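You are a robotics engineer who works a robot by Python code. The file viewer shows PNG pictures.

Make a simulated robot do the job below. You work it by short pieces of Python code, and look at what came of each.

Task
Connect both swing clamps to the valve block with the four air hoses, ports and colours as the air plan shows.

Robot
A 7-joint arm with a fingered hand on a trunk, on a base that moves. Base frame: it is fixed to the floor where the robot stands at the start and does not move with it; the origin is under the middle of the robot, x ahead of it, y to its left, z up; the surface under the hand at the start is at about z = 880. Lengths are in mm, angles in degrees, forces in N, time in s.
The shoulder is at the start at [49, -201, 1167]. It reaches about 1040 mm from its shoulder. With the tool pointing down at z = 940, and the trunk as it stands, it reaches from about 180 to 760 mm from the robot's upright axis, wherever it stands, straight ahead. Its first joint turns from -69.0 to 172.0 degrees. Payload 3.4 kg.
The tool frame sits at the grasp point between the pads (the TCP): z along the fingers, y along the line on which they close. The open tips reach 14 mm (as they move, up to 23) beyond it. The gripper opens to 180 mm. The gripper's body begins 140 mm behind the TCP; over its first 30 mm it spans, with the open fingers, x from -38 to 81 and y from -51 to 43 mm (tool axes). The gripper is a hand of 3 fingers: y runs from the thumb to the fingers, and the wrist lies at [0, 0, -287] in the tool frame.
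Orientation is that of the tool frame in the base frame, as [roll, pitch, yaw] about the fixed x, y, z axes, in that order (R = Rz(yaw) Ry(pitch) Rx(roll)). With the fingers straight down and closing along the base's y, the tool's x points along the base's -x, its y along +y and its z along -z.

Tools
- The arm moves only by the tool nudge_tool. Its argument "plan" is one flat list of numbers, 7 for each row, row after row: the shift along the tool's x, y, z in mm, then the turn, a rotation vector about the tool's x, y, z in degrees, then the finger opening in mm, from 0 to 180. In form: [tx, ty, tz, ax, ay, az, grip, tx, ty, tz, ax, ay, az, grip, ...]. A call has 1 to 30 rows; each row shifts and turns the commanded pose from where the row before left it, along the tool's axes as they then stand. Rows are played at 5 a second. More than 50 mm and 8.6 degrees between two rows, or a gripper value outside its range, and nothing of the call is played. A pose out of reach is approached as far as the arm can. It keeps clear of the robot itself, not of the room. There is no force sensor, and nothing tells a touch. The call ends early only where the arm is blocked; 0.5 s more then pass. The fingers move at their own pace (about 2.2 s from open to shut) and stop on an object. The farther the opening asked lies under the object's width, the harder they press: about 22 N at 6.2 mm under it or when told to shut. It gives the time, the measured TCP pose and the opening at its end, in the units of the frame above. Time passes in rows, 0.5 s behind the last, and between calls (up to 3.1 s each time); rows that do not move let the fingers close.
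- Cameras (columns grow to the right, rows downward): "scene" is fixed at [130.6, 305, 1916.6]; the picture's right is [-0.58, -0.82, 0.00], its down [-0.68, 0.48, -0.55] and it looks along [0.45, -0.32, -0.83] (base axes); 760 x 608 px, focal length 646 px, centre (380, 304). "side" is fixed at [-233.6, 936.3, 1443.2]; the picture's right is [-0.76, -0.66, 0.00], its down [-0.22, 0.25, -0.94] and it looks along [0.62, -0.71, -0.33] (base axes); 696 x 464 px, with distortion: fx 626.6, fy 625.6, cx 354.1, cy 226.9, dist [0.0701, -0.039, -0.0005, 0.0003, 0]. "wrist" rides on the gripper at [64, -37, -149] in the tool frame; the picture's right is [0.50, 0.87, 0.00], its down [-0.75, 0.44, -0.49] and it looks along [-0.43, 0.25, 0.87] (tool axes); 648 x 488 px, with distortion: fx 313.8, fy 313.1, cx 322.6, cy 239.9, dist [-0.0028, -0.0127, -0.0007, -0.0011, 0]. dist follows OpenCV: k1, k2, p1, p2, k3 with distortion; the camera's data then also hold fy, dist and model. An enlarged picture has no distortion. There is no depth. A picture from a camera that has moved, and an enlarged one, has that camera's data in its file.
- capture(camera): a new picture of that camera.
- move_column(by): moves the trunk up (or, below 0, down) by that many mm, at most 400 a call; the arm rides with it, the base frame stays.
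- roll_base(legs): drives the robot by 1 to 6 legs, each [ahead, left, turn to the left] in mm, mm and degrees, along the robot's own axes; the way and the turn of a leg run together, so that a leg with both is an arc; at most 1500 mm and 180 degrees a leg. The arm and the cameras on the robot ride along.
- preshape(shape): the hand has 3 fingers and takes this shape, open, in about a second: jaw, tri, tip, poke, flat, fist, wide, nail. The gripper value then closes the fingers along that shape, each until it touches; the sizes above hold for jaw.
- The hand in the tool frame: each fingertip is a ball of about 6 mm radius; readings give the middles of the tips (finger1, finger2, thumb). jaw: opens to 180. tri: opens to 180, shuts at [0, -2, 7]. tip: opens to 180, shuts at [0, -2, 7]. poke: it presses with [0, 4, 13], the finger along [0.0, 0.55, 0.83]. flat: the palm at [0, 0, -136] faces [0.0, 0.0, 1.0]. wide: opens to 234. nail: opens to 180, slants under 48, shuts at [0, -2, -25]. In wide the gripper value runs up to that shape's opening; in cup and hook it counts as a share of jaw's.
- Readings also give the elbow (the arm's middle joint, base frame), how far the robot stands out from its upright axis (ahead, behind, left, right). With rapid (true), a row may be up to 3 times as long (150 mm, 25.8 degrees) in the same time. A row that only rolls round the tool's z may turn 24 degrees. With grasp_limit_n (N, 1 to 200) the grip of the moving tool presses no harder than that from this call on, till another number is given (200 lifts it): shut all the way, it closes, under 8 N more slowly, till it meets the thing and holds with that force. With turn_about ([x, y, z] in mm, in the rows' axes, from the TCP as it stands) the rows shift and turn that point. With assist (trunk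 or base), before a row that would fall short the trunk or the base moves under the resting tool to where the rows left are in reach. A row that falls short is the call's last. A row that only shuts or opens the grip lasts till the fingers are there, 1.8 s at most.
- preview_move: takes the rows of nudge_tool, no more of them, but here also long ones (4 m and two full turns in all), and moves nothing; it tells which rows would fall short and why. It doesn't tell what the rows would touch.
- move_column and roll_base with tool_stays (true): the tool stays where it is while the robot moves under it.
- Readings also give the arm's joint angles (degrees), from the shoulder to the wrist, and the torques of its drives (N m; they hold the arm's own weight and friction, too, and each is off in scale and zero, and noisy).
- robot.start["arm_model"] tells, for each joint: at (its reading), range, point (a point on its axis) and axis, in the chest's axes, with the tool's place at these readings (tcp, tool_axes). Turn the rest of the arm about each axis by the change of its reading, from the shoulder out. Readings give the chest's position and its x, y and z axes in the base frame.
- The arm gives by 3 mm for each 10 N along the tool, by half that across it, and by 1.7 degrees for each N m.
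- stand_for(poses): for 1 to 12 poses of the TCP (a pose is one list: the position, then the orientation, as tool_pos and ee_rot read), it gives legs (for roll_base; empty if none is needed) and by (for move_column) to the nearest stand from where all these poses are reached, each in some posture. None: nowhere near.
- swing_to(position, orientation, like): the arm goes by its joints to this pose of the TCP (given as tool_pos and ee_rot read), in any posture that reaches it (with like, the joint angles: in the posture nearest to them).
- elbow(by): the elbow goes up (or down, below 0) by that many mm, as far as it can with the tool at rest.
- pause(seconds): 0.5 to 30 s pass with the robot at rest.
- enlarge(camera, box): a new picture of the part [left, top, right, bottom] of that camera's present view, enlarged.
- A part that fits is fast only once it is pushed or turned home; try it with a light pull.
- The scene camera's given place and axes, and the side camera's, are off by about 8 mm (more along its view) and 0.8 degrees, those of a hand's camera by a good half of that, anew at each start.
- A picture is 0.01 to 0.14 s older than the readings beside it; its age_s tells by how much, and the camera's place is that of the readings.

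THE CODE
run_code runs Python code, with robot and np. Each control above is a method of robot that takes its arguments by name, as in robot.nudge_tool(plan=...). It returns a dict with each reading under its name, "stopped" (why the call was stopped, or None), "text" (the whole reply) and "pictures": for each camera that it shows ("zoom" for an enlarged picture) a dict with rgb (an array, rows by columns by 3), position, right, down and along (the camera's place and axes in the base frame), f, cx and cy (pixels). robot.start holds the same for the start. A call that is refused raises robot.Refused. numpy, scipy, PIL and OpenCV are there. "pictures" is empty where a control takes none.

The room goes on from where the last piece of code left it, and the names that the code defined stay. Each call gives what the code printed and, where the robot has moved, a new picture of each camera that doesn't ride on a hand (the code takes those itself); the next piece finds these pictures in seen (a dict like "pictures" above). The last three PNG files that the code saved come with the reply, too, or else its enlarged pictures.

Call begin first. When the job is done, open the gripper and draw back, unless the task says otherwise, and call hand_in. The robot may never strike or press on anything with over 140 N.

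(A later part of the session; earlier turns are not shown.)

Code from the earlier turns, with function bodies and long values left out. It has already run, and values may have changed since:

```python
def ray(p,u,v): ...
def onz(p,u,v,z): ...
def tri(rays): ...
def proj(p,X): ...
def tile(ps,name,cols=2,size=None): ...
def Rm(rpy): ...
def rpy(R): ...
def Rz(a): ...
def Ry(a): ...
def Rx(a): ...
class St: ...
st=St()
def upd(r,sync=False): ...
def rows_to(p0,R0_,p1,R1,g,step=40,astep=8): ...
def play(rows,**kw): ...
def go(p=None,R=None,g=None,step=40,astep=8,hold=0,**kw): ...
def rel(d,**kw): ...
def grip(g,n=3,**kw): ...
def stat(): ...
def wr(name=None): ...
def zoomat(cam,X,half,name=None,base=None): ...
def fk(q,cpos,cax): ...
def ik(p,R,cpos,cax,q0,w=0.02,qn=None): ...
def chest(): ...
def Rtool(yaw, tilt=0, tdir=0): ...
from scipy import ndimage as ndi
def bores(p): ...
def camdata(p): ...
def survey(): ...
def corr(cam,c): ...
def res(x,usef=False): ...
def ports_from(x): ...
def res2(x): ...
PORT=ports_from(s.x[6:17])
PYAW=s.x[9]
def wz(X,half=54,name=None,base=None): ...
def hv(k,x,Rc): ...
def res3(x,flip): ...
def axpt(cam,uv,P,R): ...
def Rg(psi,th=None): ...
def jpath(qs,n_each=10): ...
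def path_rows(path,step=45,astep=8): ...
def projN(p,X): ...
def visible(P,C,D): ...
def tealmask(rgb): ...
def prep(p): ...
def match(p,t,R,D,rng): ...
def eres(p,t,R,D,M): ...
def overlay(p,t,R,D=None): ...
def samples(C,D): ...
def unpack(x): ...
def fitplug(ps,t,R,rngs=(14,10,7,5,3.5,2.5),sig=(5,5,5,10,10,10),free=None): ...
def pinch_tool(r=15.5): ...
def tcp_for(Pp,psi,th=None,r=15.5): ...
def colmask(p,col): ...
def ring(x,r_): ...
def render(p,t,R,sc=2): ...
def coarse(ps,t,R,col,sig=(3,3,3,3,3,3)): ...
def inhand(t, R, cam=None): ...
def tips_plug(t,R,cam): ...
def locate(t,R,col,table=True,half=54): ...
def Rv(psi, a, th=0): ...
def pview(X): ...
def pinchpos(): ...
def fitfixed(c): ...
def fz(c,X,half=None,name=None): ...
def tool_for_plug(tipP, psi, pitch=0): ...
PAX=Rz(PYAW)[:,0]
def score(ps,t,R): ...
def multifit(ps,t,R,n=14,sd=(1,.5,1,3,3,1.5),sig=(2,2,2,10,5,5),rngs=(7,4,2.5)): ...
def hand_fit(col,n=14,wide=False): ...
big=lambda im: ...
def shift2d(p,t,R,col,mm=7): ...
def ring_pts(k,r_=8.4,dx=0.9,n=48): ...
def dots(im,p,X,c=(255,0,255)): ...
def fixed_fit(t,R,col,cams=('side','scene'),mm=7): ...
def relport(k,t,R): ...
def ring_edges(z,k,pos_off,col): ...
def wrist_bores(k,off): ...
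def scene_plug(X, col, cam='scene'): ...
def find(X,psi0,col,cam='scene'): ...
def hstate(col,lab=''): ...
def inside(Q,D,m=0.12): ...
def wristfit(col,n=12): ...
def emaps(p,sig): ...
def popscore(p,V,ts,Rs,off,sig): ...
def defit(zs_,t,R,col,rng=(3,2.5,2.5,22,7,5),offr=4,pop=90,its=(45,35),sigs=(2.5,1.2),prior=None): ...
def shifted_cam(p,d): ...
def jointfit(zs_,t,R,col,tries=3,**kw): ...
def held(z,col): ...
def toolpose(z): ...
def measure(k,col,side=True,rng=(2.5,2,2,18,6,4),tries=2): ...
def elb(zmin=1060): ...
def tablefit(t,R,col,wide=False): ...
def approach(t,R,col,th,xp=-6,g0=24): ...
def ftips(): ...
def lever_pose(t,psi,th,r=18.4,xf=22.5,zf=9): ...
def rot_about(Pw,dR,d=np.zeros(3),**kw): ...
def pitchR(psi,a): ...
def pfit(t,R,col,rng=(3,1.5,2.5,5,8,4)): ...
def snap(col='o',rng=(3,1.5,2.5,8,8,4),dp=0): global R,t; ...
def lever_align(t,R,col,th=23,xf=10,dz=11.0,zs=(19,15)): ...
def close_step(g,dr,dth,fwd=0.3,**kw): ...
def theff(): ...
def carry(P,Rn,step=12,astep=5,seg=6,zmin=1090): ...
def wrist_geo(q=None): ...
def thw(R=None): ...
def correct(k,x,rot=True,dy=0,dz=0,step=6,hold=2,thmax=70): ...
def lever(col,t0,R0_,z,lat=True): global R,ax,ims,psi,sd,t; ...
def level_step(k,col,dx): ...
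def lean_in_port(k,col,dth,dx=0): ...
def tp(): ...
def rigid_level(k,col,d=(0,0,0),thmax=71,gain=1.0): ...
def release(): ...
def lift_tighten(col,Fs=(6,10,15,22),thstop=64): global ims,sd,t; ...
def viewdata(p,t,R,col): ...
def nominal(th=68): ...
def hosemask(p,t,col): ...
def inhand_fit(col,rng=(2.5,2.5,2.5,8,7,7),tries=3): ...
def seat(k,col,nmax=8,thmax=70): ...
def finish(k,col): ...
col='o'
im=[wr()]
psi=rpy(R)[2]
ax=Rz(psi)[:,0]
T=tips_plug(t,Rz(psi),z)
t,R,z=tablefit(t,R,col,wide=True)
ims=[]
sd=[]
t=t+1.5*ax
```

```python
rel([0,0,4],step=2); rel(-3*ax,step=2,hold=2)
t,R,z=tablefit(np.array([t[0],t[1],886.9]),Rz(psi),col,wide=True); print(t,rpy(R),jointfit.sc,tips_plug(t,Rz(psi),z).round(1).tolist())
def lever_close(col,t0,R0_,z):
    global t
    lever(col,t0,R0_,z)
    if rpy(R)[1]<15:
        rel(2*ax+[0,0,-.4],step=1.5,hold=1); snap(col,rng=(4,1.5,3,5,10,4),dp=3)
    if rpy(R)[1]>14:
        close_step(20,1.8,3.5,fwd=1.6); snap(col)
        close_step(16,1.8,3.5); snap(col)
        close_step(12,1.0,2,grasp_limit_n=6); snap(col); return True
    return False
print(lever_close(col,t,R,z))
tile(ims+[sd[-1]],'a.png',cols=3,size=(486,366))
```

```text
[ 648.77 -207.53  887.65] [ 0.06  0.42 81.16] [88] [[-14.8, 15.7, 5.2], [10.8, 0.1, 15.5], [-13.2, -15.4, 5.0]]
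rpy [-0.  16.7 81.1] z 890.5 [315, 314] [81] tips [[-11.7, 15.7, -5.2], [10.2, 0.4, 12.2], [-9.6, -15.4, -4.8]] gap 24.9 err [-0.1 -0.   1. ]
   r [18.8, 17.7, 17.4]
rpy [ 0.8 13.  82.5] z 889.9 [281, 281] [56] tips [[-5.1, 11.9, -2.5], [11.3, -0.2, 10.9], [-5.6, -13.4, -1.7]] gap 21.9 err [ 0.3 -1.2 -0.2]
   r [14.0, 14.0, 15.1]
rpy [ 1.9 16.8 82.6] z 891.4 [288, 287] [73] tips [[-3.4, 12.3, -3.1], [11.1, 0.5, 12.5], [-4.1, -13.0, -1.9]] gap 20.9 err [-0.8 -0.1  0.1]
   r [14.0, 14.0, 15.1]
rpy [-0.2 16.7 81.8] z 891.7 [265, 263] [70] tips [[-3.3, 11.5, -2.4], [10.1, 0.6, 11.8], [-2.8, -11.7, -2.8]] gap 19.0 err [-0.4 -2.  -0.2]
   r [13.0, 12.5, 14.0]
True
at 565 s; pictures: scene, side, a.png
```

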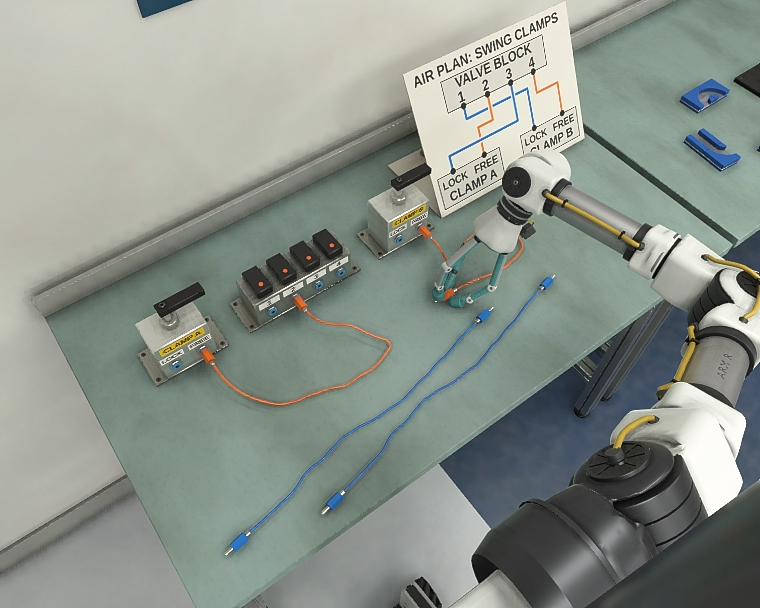

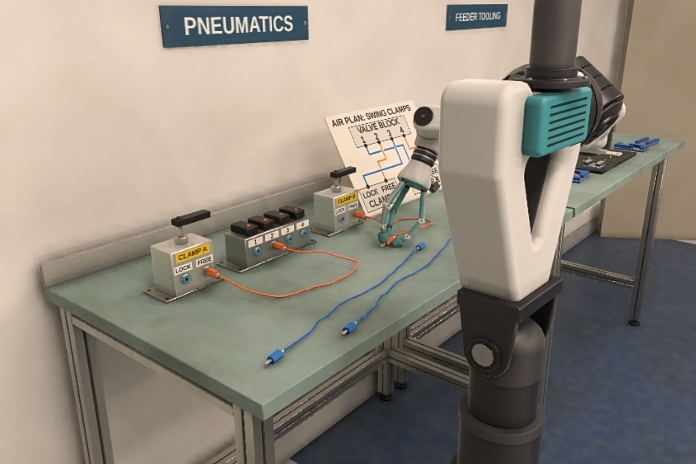

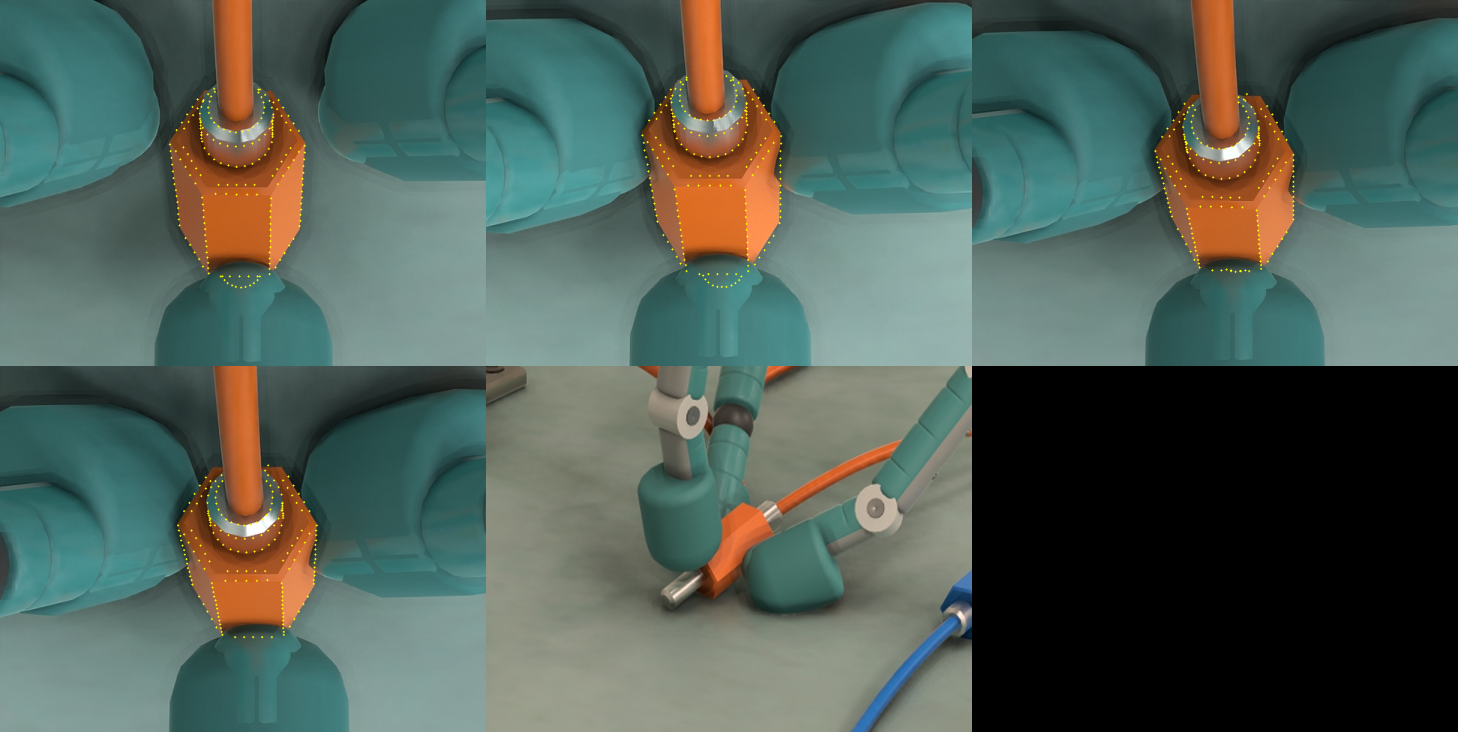

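```python
st.aw=.4
lift_tighten(col,Fs=(6,10,14,18),thstop=57)
tile(ims+[sd[-1]],'a.png',cols=3,size=(486,366))
```

```text
rpy [ 1.1 25.4 81.6] z 902.6 [150, 149] [57] tips [[-3.5, 11.2, -3.3], [7.2, 0.7, 12.6], [-2.8, -12.0, -3.0]] gap 18.8 err [-0.7 -0.8 -0.8]
   r [13.0, 11.9, 14.0]
theff 56.81502226872633
rpy [ 1.1 25.4 81.8] z 902.5 [151, 150] [55] tips [[-3.7, 11.5, -3.3], [7.0, 1.0, 12.5], [-3.1, -11.6, -3.1]] gap 18.9 err [-0.8 -1.1 -0.8]
   r [13.0, 11.9, 14.0]
6 theff 56.81562192559034
rpy [-1.1 30.3 81.5] z 902.0 [121, 119] [44] tips [[-3.6, 10.1, -2.5], [4.9, 0.5, 12.1], [-3.6, -11.5, -3.6]] gap 18.4 err [-0.9 -1.  -0.8]
   r [11.3, 10.8, 14.0]
10 theff 61.69864178243803
at 568 s; pictures: scene, side, a.png
```

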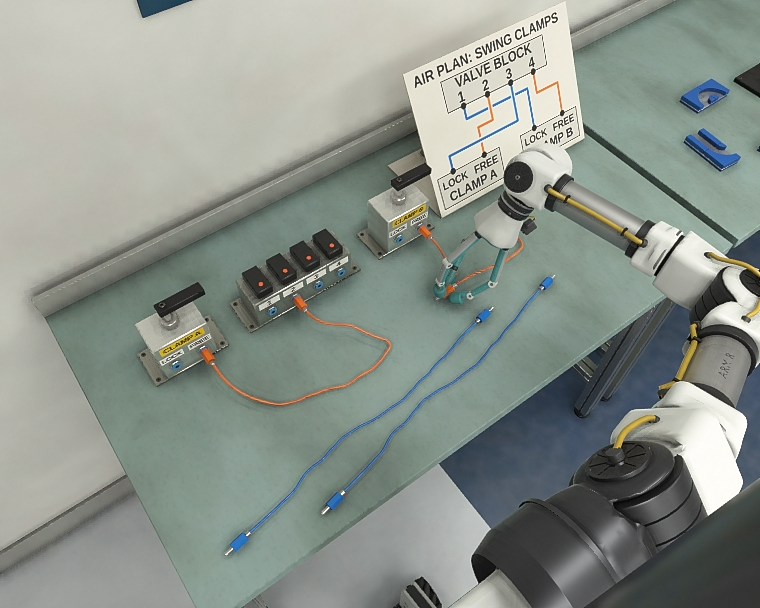

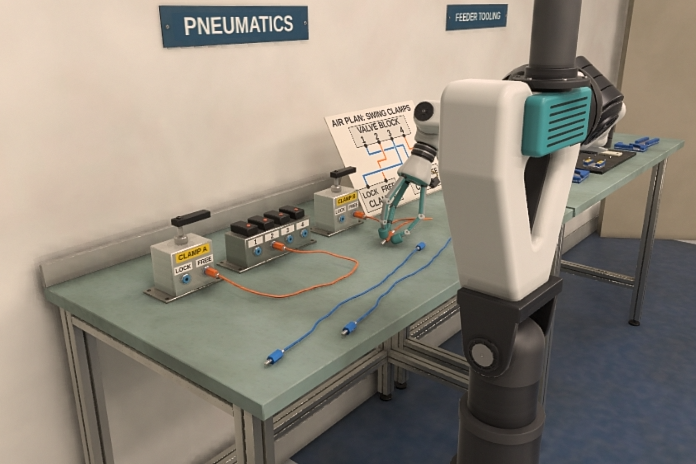

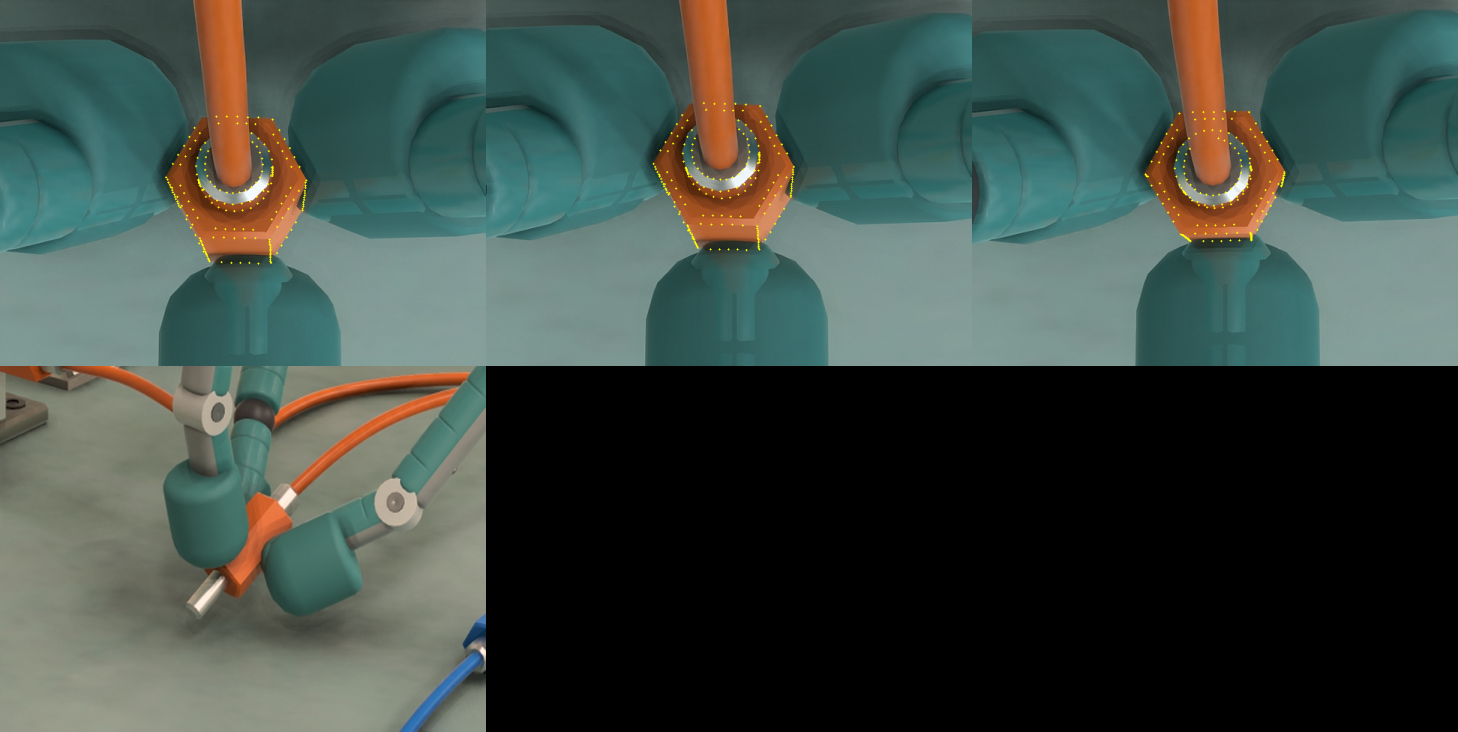

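```python
k='4'; st.th=theff(); st.cp=st.p.copy(); st.cR=st.R.copy()
rel([0,0,45],step=10)
for X,h,p_ in [([675,-90,955],45,28),([695,-54,955],PYAW,20),(PORT[k]-65*PAX+[0,0,25],PYAW,0),(PORT[k]-32*PAX+[0,0,8],PYAW,0)]:
    P,Rn=tool_for_plug(X,h,pitch=p_); carry(P,Rn); stat(); print(st.r['elbow'])
    if st.bad or st.r['joint angles'][5]>-10: break
else:
    grip(4,2); st.aw=.15; st.off=np.array([-1.,0,-.5]); e,a=measure(k,col,rng=(3,2,2,8,10,6),tries=3); print(theff(),thw(st.R),tp())
    tile(st.ims+[wr()],'a.png')
```

```text
t 572.9 p [ 655.3 -106.7  974.8] rpy [ 161.5   28.9 -169.4] err [-0.75  1.44 -0.61] [ 0.   -0.25  0.26] gap 17.5 tips [[9.7, 5.1, 6.5], [-9.3, 5.4, 6.6], [-0.1, -14.0, 6.5]] q [32.9, 81.8, -40.6, 125.5, 82.4, -53.7, -65.9]
[207.5, -371.7, 1242.5]
t 576.0 p [665.5 -53.5 971. ] rpy [156.   35.2 144.2] err [-0.68  0.83 -0.56] [-0.1  -0.01 -0.03] gap 17.5 tips [[9.7, 5.1, 6.5], [-9.3, 5.4, 6.6], [0.4, -13.1, 6.1]] q [26.2, 65.9, -48.4, 139.6, 22.8, -74.7, 5.5]
[244.3, -335.5, 1140.2]
t 577.3 p [688.3 -54.5 949.7] rpy [137.2  49.8 131.6] err [-0.1   1.44 -0.69] [-0.12 -0.03  0.19] gap 17.5 tips [[10.9, 3.6, 5.8], [-9.3, 5.4, 6.6], [0.4, -13.1, 6.1]] q [8.1, 63.5, -47.1, 130.3, -16.7, -55.5, 19.7]
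[193.1, -326.9, 1102.8]
elbow [253.0, -339.1, 1152.7]
t 580.7 p [721.7 -52.7 934. ] rpy [137.2  49.9 131.3] err [0.31 2.2  0.61] [-0.19 -0.1  -0.11] gap 18.0 tips [[10.9, 3.6, 5.8], [-9.0, 3.6, 6.2], [0.4, -13.1, 6.1]] q [34.7, 67.2, -76.2, 123.4, -18.9, -54.1, 34.1]
[253.0, -339.1, 1152.7]
4 TIP [-34.69   2.59   7.05] rpy [0.1 5.4 1. ] | F [670, 669, 665] [47, 54, 33] gap 18.0 tips [[-4.0, 9.6, -4.2], [4.5, -0.4, 10.7], [-3.4, -10.1, -3.7]] | off [-0.7  0.7 -0.6] eps -1.0 ['1'] ring 105 res 0.7 err [0.3 2.4 0.7]
   scene resid mm [ 0.12 -0.3 ]
67.0185017215334 61.78214081351321 [[-3.5, 9.6, -4.6], [3.5, -0.4, 11.1], [-3.2, -10.1, -4.0]]
at 581 s; pictures: scene, side, a.png
```

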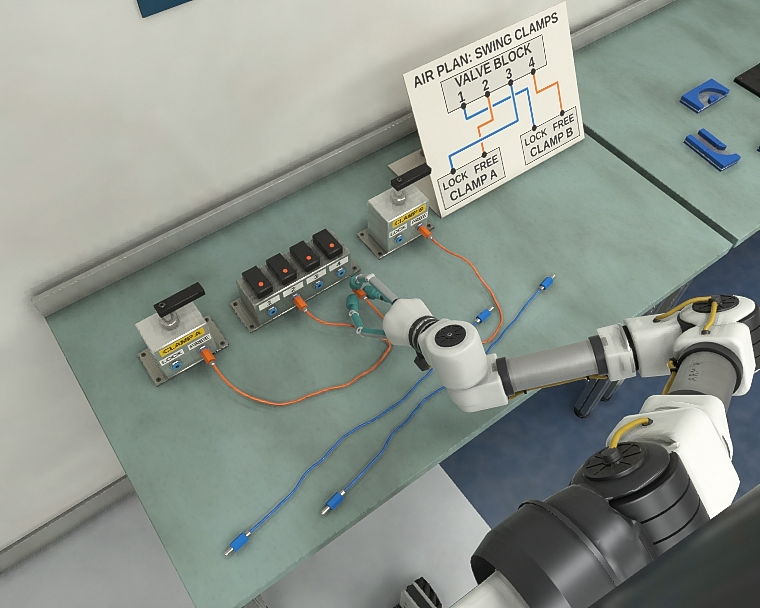

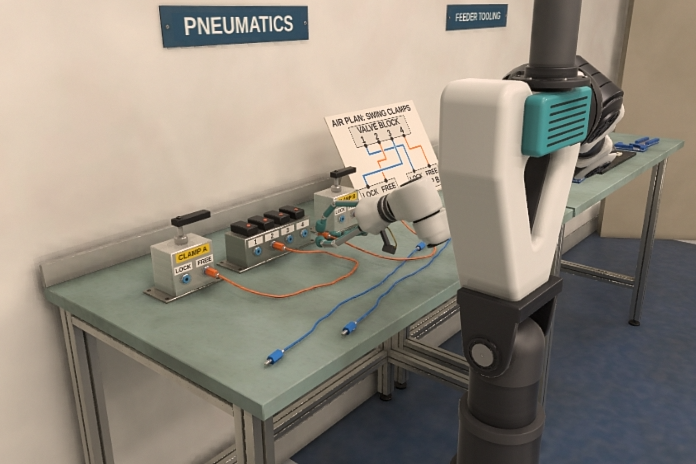

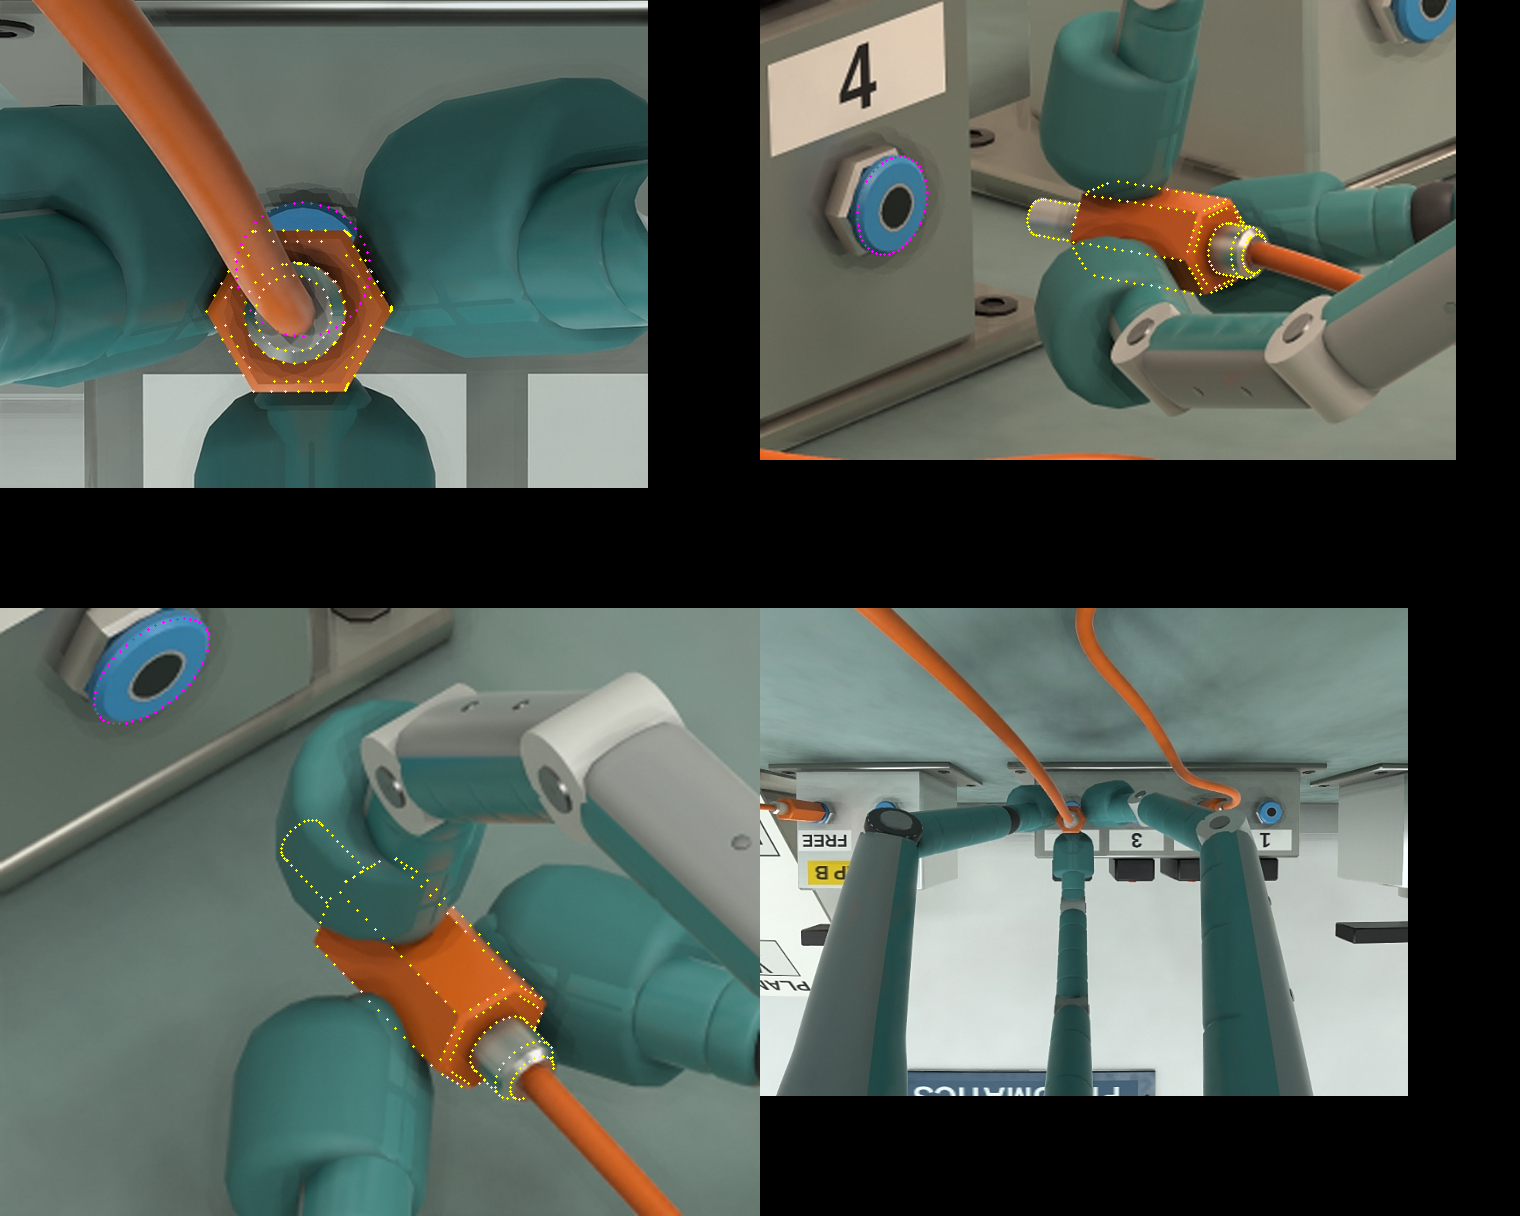

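```python
def approach(k,col,thmax=69.5):
    for x in (-13,-4.5):
        correct(k,x,thmax=thmax); e,a=measure(k,col,rng=(2,2,2,6,5,4))
        if e is None: return False
    for i in range(3):
        if np.hypot(e[1],e[2])<.5: break
        correct(k,-3,rot=False); e,a=measure(k,col,rng=(2,2,2,6,5,4))
        if e is None: return False
    if np.hypot(e[1],e[2])>.7: return False
    correct(k,4 if a[1]<6 else 3.2,rot=False,step=2,hold=1); e,a=measure(k,col,rng=(2,2,2,6,5,4))
    return e is not None and e[0]>1.4
st.cp=st.p.copy()
ok=approach(k,col); print(ok,tp(),theff(),thw(st.R)); tile(st.ims,'a.png')
```

```text
4 TIP [-13.29  -1.26  -1.71] rpy [ 0.9  1.1 -1. ] | F [629, 627] [42, 43, 29] gap 17.5 tips [[-1.9, 10.5, -3.7], [5.1, 0.3, 12.0], [-3.0, -10.9, -4.0]] | off [-1.4  0.3 -1. ] eps -0.3 ['1'] ring 68 res 0.0 err [-0.8 -0.9 -0.6]
   scene resid mm [-0.11 -0.27]
4 TIP [-3.54 -1.32 -0.06] rpy [ 1.4  0.3 -0.5] | F [636, 631] [46, 55, 40] gap 17.4 tips [[-1.8, 10.6, -3.7], [5.1, 0.5, 12.0], [-2.9, -10.8, -4.0]] | off [-2.   0.7 -1.9] eps -0.2 ['1'] ring 67 res 0.7 err [ 0.4 -2.5 -1.2]
   scene resid mm [ 0.11 -0.28]
4 TIP [-2.61  0.29  0.33] rpy [ 2.   0.4 -0.5] | F [636, 632] [32, 48, 38] gap 17.4 tips [[-1.5, 10.6, -3.7], [5.5, 0.5, 12.0], [-2.6, -10.8, -4.0]] | off [-1.6  0.2 -2.3] eps 0.3 ['1', 'BL'] ring 75 res 0.8 err [ 0.2 -1.5 -0.2]
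   scene resid mm [-0.02 -0.17]
4 TIP [ 2.64 -0.57 -0.56] rpy [ 1.2 -0.6 -1.4] | F [620, 618] [42, 46, 34] gap 17.4 tips [[-1.4, 10.7, -3.5], [5.7, 0.7, 9.6], [-2.5, -10.7, -3.8]] | off [-2.2  0.3 -0.7] eps 0.6 ['1', 'BL'] ring 0 res 0.3 err [-0.6 -1.2 -0.6]
   scene resid mm [-0.09  0.25]
True [[-1.4, 10.6, -3.8], [4.7, 1.0, 10.1], [-1.7, -10.8, -3.9]] 67.42331330066659 68.16267986512361
at 586 s; pictures: scene, side, a.png
```

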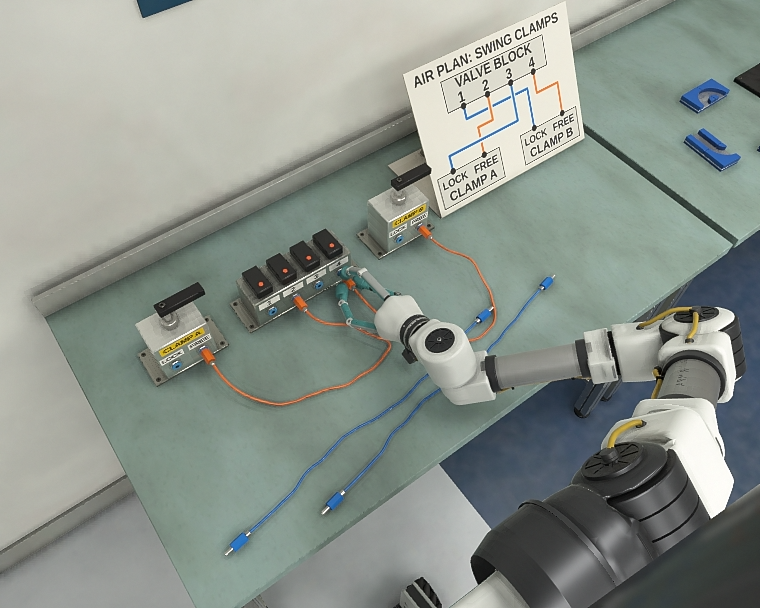

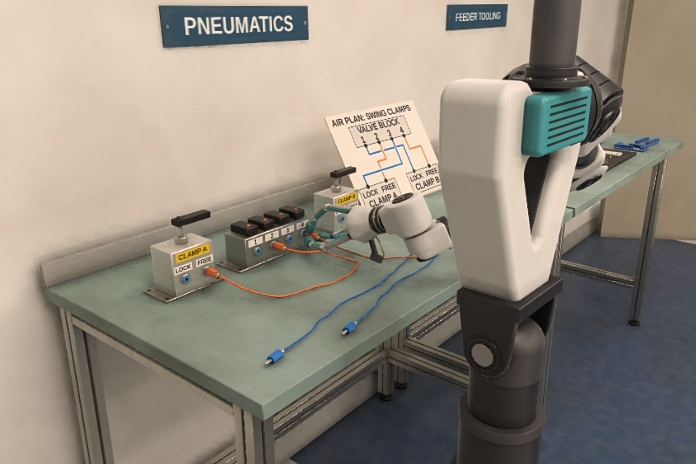

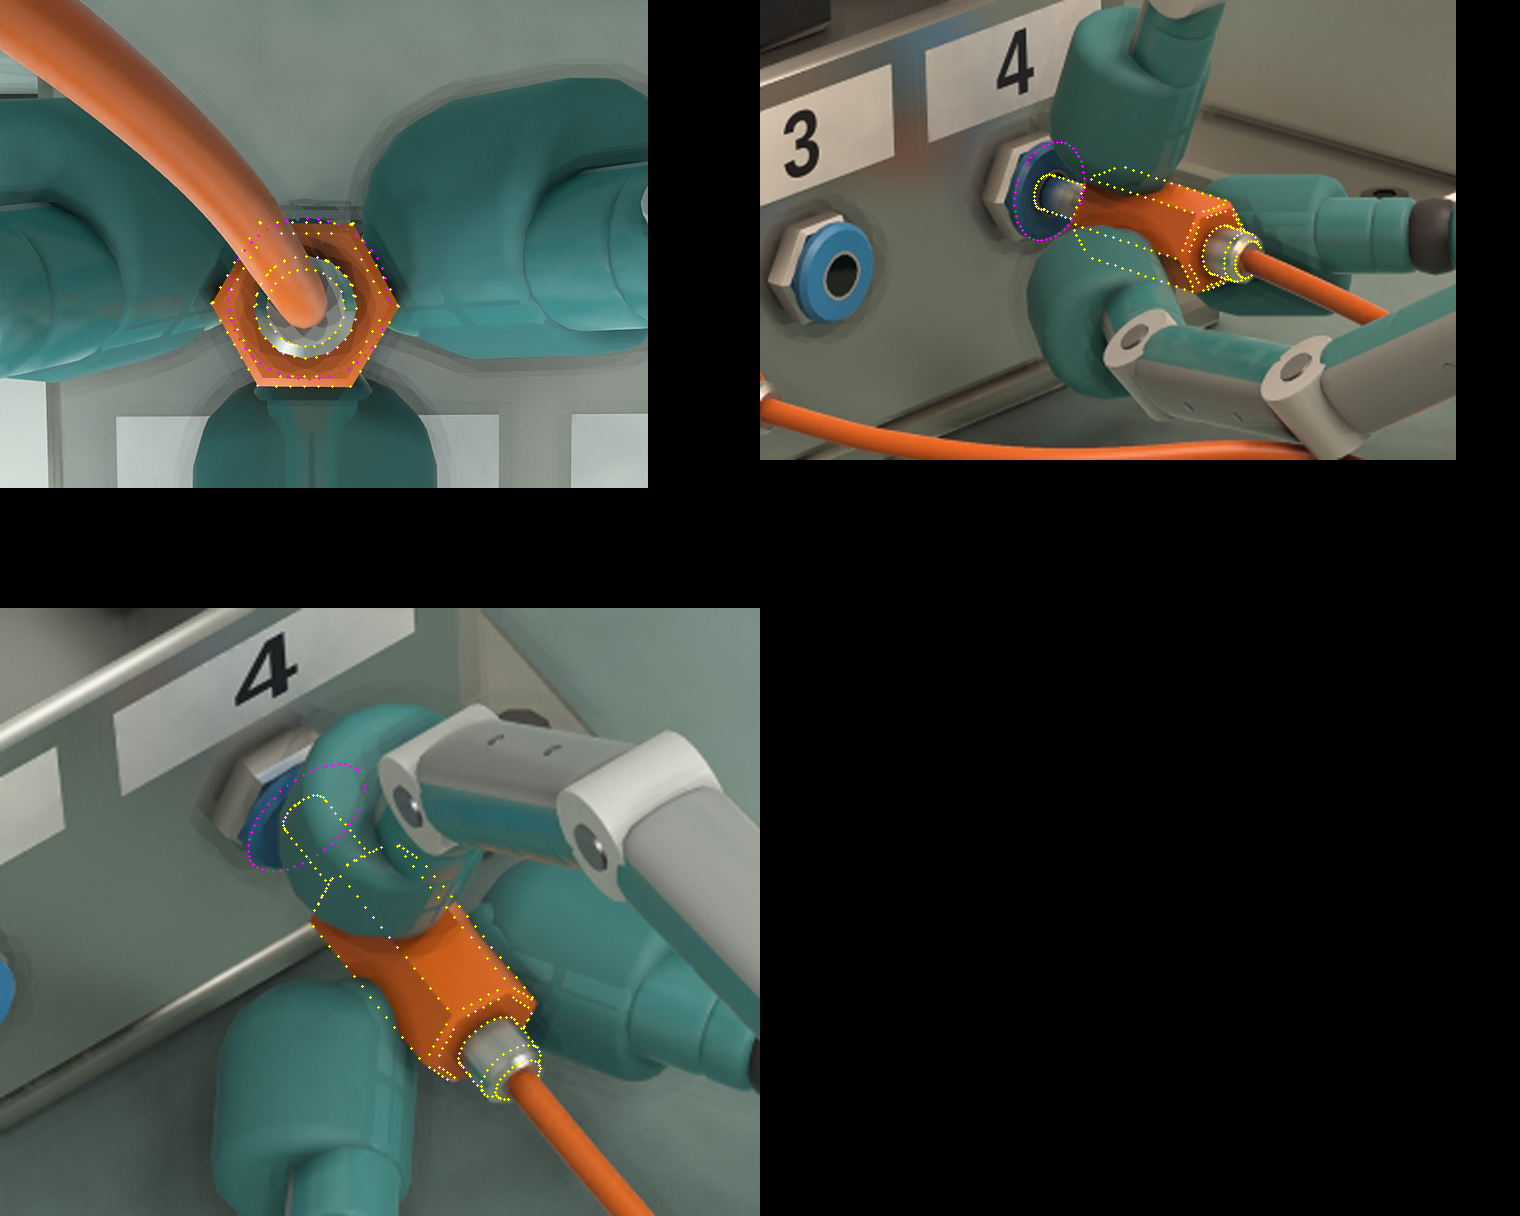

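```python
e,a=level_step(k,col,2)
im=seat(k,col); print(st.e)
ok=False
if st.e[0]>13.2:
    ok=finish(k,col); print(ok); stat()
if ok:
    zs=fz('side',PORT[k],40); w=wr()
    go(np.array([620,-470,1080.]),Rg(-30,25),step=25,astep=5,hold=1); stat(); print(st.r['elbow'])
    tile([w,zs,fz('scene',np.array([620,-200,890.]),150),fz('side',np.array([620,-200,890.]),110)],'a.png')
else: tile(im[-6:],'a.png',cols=3,size=(522,348))
```

```text
4 TIP [ 3.62 -0.21 -0.34] rpy [ 1.   0.3 -1.7] | F [603, 602] [49, 36, 38] gap 17.6 tips [[-1.3, 10.7, -3.8], [4.1, -0.3, 10.1], [-2.3, -10.7, -4.1]] | off [-0.7  0.6 -0.8] eps -0.1 ['1', 'BL'] ring 53 res 0.7 err [-1.3 -1.2 -0.4]
   scene resid mm [ 0.04 -0.15]
4 TIP [ 6.28 -0.31 -0.55] rpy [ 0.5  0.1 -2.3] | F [607, 607] [63, 39, 35] gap 17.8 tips [[-0.7, 10.6, -3.6], [4.6, -0.4, 10.2], [-2.8, -11.3, -3.6]] | off [-1.2  1.  -1.3] eps 0.3 ['1', 'BL'] ring 31 res 0.9 err [-2.3 -1.3 -1.5]
   scene resid mm [-0.06 -0.18]
4 TIP [ 7.24 -0.14 -0.22] rpy [ 0.1  2.1 -2.4] | F [584, 578] [52, 38, 35] gap 17.6 tips [[-1.2, 9.9, -2.9], [4.1, 0.0, 10.1], [-1.9, -9.6, -2.9]] | off [-0.8 -1.  -2.4] eps -0.2 ['1', 'BL'] ring 74 res 0.7 err [-2.2 -0.8  0.5]
   scene resid mm [ 0.01 -0.19]
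    [[-1.3, 9.9, -3.1], [2.5, 0.2, 10.6], [-0.9, -9.6, -3.1]] 70.1
4 TIP [ 7.79 -0.12 -0.2 ] rpy [ 0.2  1.8 -2. ] | F [585, 584] [50, 40, 39] gap 17.6 tips [[-1.2, 9.9, -2.9], [4.1, -0.0, 10.1], [-1.8, -9.6, -2.8]] | off [-0.7 -1.  -2.4] eps -0.2 ['1', 'BL'] ring 76 res 0.6 err [-2.7 -0.4  1. ]
   scene resid mm [ 0.11 -0.23]
    [[-1.2, 9.8, -3.0], [2.6, 0.1, 10.6], [-1.0, -9.7, -3.1]] 69.9
4 TIP [ 8.81 -0.08 -0.26] rpy [ 0.1  1.7 -1.1] | F [590, 586] [55, 30, 39] gap 17.4 tips [[-1.3, 9.8, -2.8], [4.0, -0.0, 10.2], [-2.0, -9.6, -2.7]] | off [-1.9  0.5 -0.7] eps -0.6 ['1', 'BL'] ring 70 res 0.6 err [-5.5 -0.8  1.8]
   scene resid mm [ 0.09 -0.2 ]
    [[-1.2, 9.8, -2.9], [2.5, 0.0, 10.7], [-1.3, -9.7, -3.0]] 69.8
4 TIP [ 9.77 -0.15 -0.27] rpy [ 0.5  1.6 -1. ] | F [593, 592] [54, 36, 30] gap 17.5 tips [[-1.3, 8.9, -3.5], [4.3, 0.0, 10.3], [-1.7, -9.6, -2.6]] | off [-1.7 -0.2 -1.1] eps -0.6 ['1', 'BL'] ring 62 res 0.6 err [-5.8  0.6  0.4]
   scene resid mm [ 0.04 -0.22]
    [[-1.1, 8.9, -3.7], [2.8, 0.2, 10.8], [-1.0, -9.6, -2.8]] 69.8
4 TIP [13.78  0.05 -0.67] rpy [ 0.2  2.  -0.9] | F [596, 582] [67, 33, 30] gap 17.7 tips [[-0.8, 9.4, -1.8], [4.3, -0.1, 10.2], [-1.6, -9.7, -2.7]] | off [-0.9  0.7 -0.8] eps -0.2 ['1', 'BL'] ring 46 res 0.7 err [-6.1  1.9  1.7]
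   scene resid mm [ 0.14 -0.16]
    [[-0.8, 9.4, -1.9], [2.7, 0.0, 10.8], [-1.0, -9.7, -2.9]] 70.2
[13.78  0.05 -0.67]
4 TIP [13.89  0.11 -0.4 ] rpy [ 0.2  1.5 -0.5] | F [589, 588] [48, 37, 33] gap 17.8 tips [[-0.8, 9.4, -1.8], [4.3, -0.1, 10.2], [-1.6, -9.7, -2.7]] | off [-1.   0.7 -0.8] eps -0.3 ['1', 'BL'] ring 41 res 0.5 err [-8.3  1.7  1.7]
   scene resid mm [ 0.01 -0.12]
4 TIP [13.85 -0.3  -0.32] rpy [ 1.3  2.1 -0.3] | F [581, 581] [56, 39, 29] gap 16.8 tips [[-2.2, 10.1, -3.2], [3.3, 0.3, 9.8], [-2.8, -10.0, -3.0]] | off [-0.5  1.1 -1.5] eps 0.0 ['1', 'BL'] ring 57 res 0.7 err [ 3.3 -0.5 -0.1]
   scene resid mm [ 0.1  -0.11]
True
t 598.7 p [718.1 -58.2 987.1] rpy [128.8  53.4 125.2] err [0. 0. 0.] [0. 0. 0.] gap 35.5 tips [[19.6, 12.1, 7.4], [-20.4, 11.9, 6.8], [0.0, -23.8, 6.8]] q [32.7, 70.3, -72.7, 126.8, -24.4, -54.1, 37.1]
t 602.9 p [ 619.2 -468.  1081.1] rpy [166.6  21.6 117.5] err [-0.8  2.   1.1] [ 0.   -0.29  0.1 ] gap 35.5 tips [[19.6, 12.1, 7.4], [-20.4, 11.9, 6.8], [0.0, -23.8, 6.8]] q [44.9, 98.0, -44.5, 107.3, 77.5, -69.6, -15.0]
[143.5, -378.2, 1334.7]
at 603 s; pictures: scene, side, a.png
```

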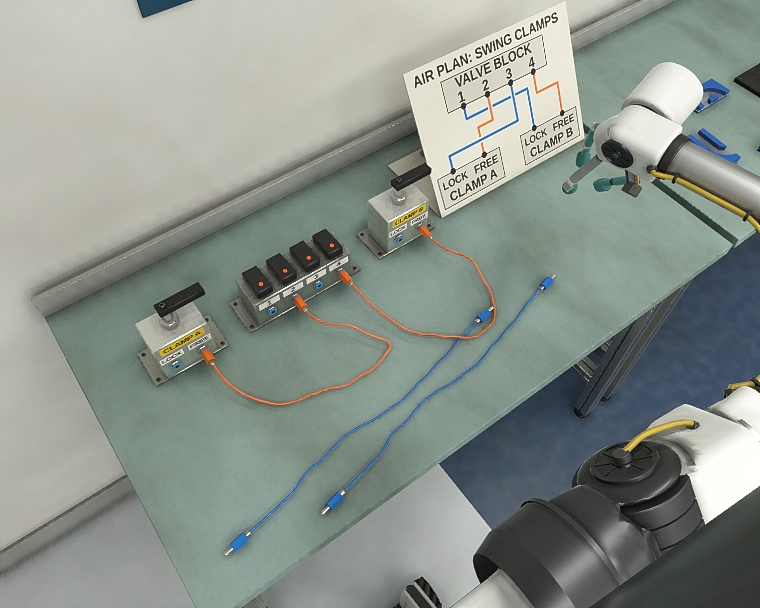

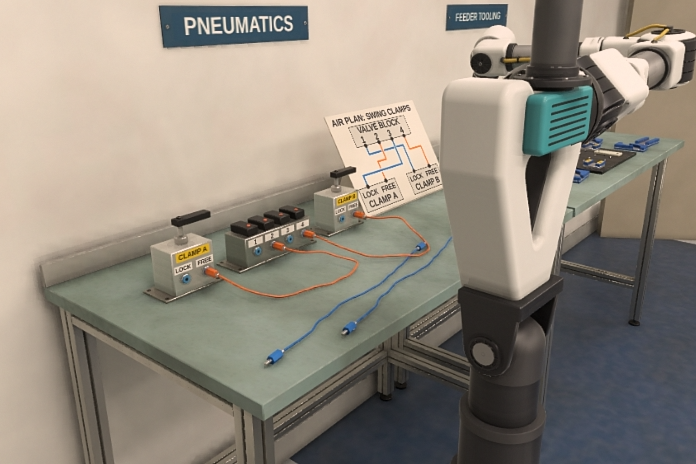

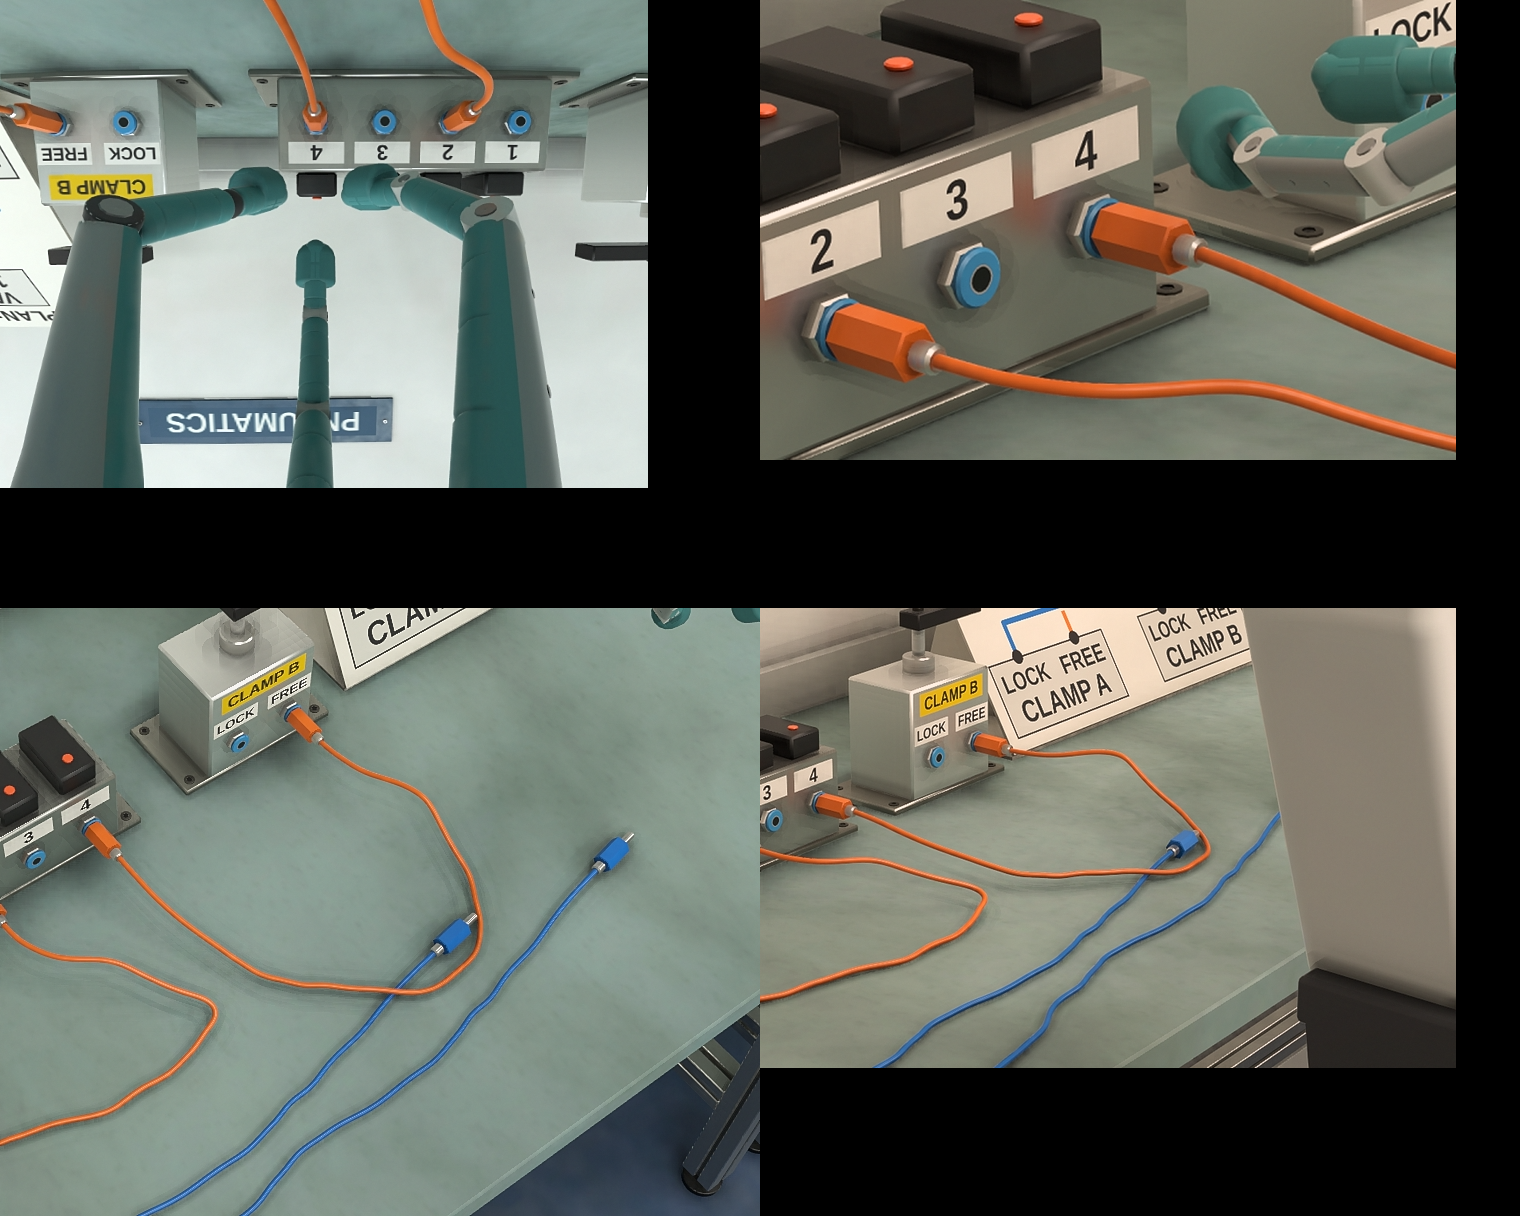

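```python
st.aw=.8
tb3,Rb3=find([575,-232],-80,'b'); f3=st.fim
zc=fz('scene',tb3,45); m=ndi.binary_erosion(colmask(zc,'o'),iterations=5); yy,xx=np.nonzero(m)
Q=np.array([Rb3.T@(onz(zc,u,v,883.)-tb3) for u,v in zip(xx[::40],yy[::40])])
for x in range(-60,50,10):
    s=np.abs(Q[:,0]-x)<2
    if s.any(): print(x,Q[s,1].mean().round(1))
tile([zc,fz('side',tb3,45)],'a.png')
```

```text
found [ 575.45 -232.43  887.  ] -79.0 103
-60 -4.2
-50 -13.4
-40 -18.7
-30 -20.3
-20 -20.9
-10 -21.2
0 -20.4
10 -17.0
20 -11.8
30 -2.2
40 9.5
at 603 s; pictures: a.png
```

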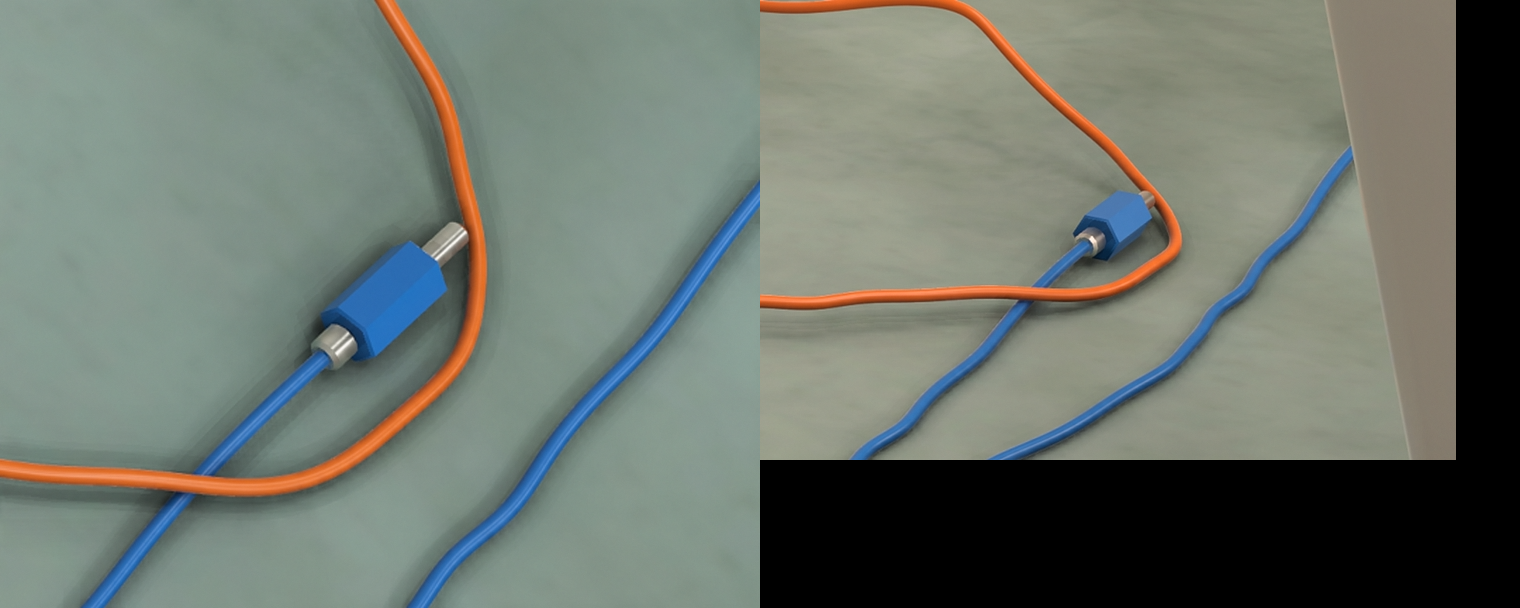

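```python
def trace(Xc,half,col,box,step=2.):
    a=fz('scene',Xc,half); b=fz('side',Xc,half*.8)
    Da=ndi.distance_transform_edt(colmask(a,col)); Db=ndi.distance_transform_edt(colmask(b,col))
    G=np.stack(np.meshgrid(np.arange(box[0],box[1],step),np.arange(box[2],box[3],step),np.arange(881,945,1.5),indexing='ij'),-1).reshape(-1,3)
    ok=np.ones(len(G),bool)
    for p,D in((a,Da),(b,Db)):
        uv=np.round(projN(p,G)).astype(int); H,W=D.shape; ins=(uv[:,0]>=0)&(uv[:,0]<W)&(uv[:,1]>=0)&(uv[:,1]<H)
        ok&=ins; ok[ins]&=D[uv[ins,1],uv[ins,0]]>1.5
    return G[ok],a,b
G,a_,b_=trace(np.array([660,-250,900.]),90,'o',(550,760,-310,-215))
for x in range(560,760,10):
    s=np.abs(G[:,0]-x)<2
    if s.any(): print(x,G[s,1:].mean(0).round(1),G[s,1:].std(0).round(1))
tile([a_,b_],'a.png')
```

```text
560 [-244.8  884.9] [1.  2.8]
570 [-255.1  885.7] [1.  1.9]
580 [-260.  890.] [0. 0.]
590 [-266.   890.8] [1.4 1.7]
600 [-271.  893.] [1.9 2.7]
610 [-273.6  896.9] [1.5 1.5]
620 [-274.   901.2] [1.4 1.7]
630 [-273.7  906.8] [1.4 2. ]
640 [-273.7  912.8] [1.4 2. ]
650 [-272.3  921.2] [1.4 2. ]
660 [-272.   927.8] [1.3 1.7]
670 [-270.   930.5] [1.6 1.2]
680 [-267.3  930. ] [0.9 0.7]
690 [-263.  929.] [1.9 1.2]
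700 [-258.7  926.5] [0.9 0.7]
710 [-254.  925.] [1.6 0.7]
720 [-251.3  922.5] [0.9 0.7]
730 [-249.   921.5] [1.  1.1]
740 [-248.   920.4] [1.4 1.2]
750 [-246.   919.6] [1.4 1.2]
at 603 s; pictures: a.png
```

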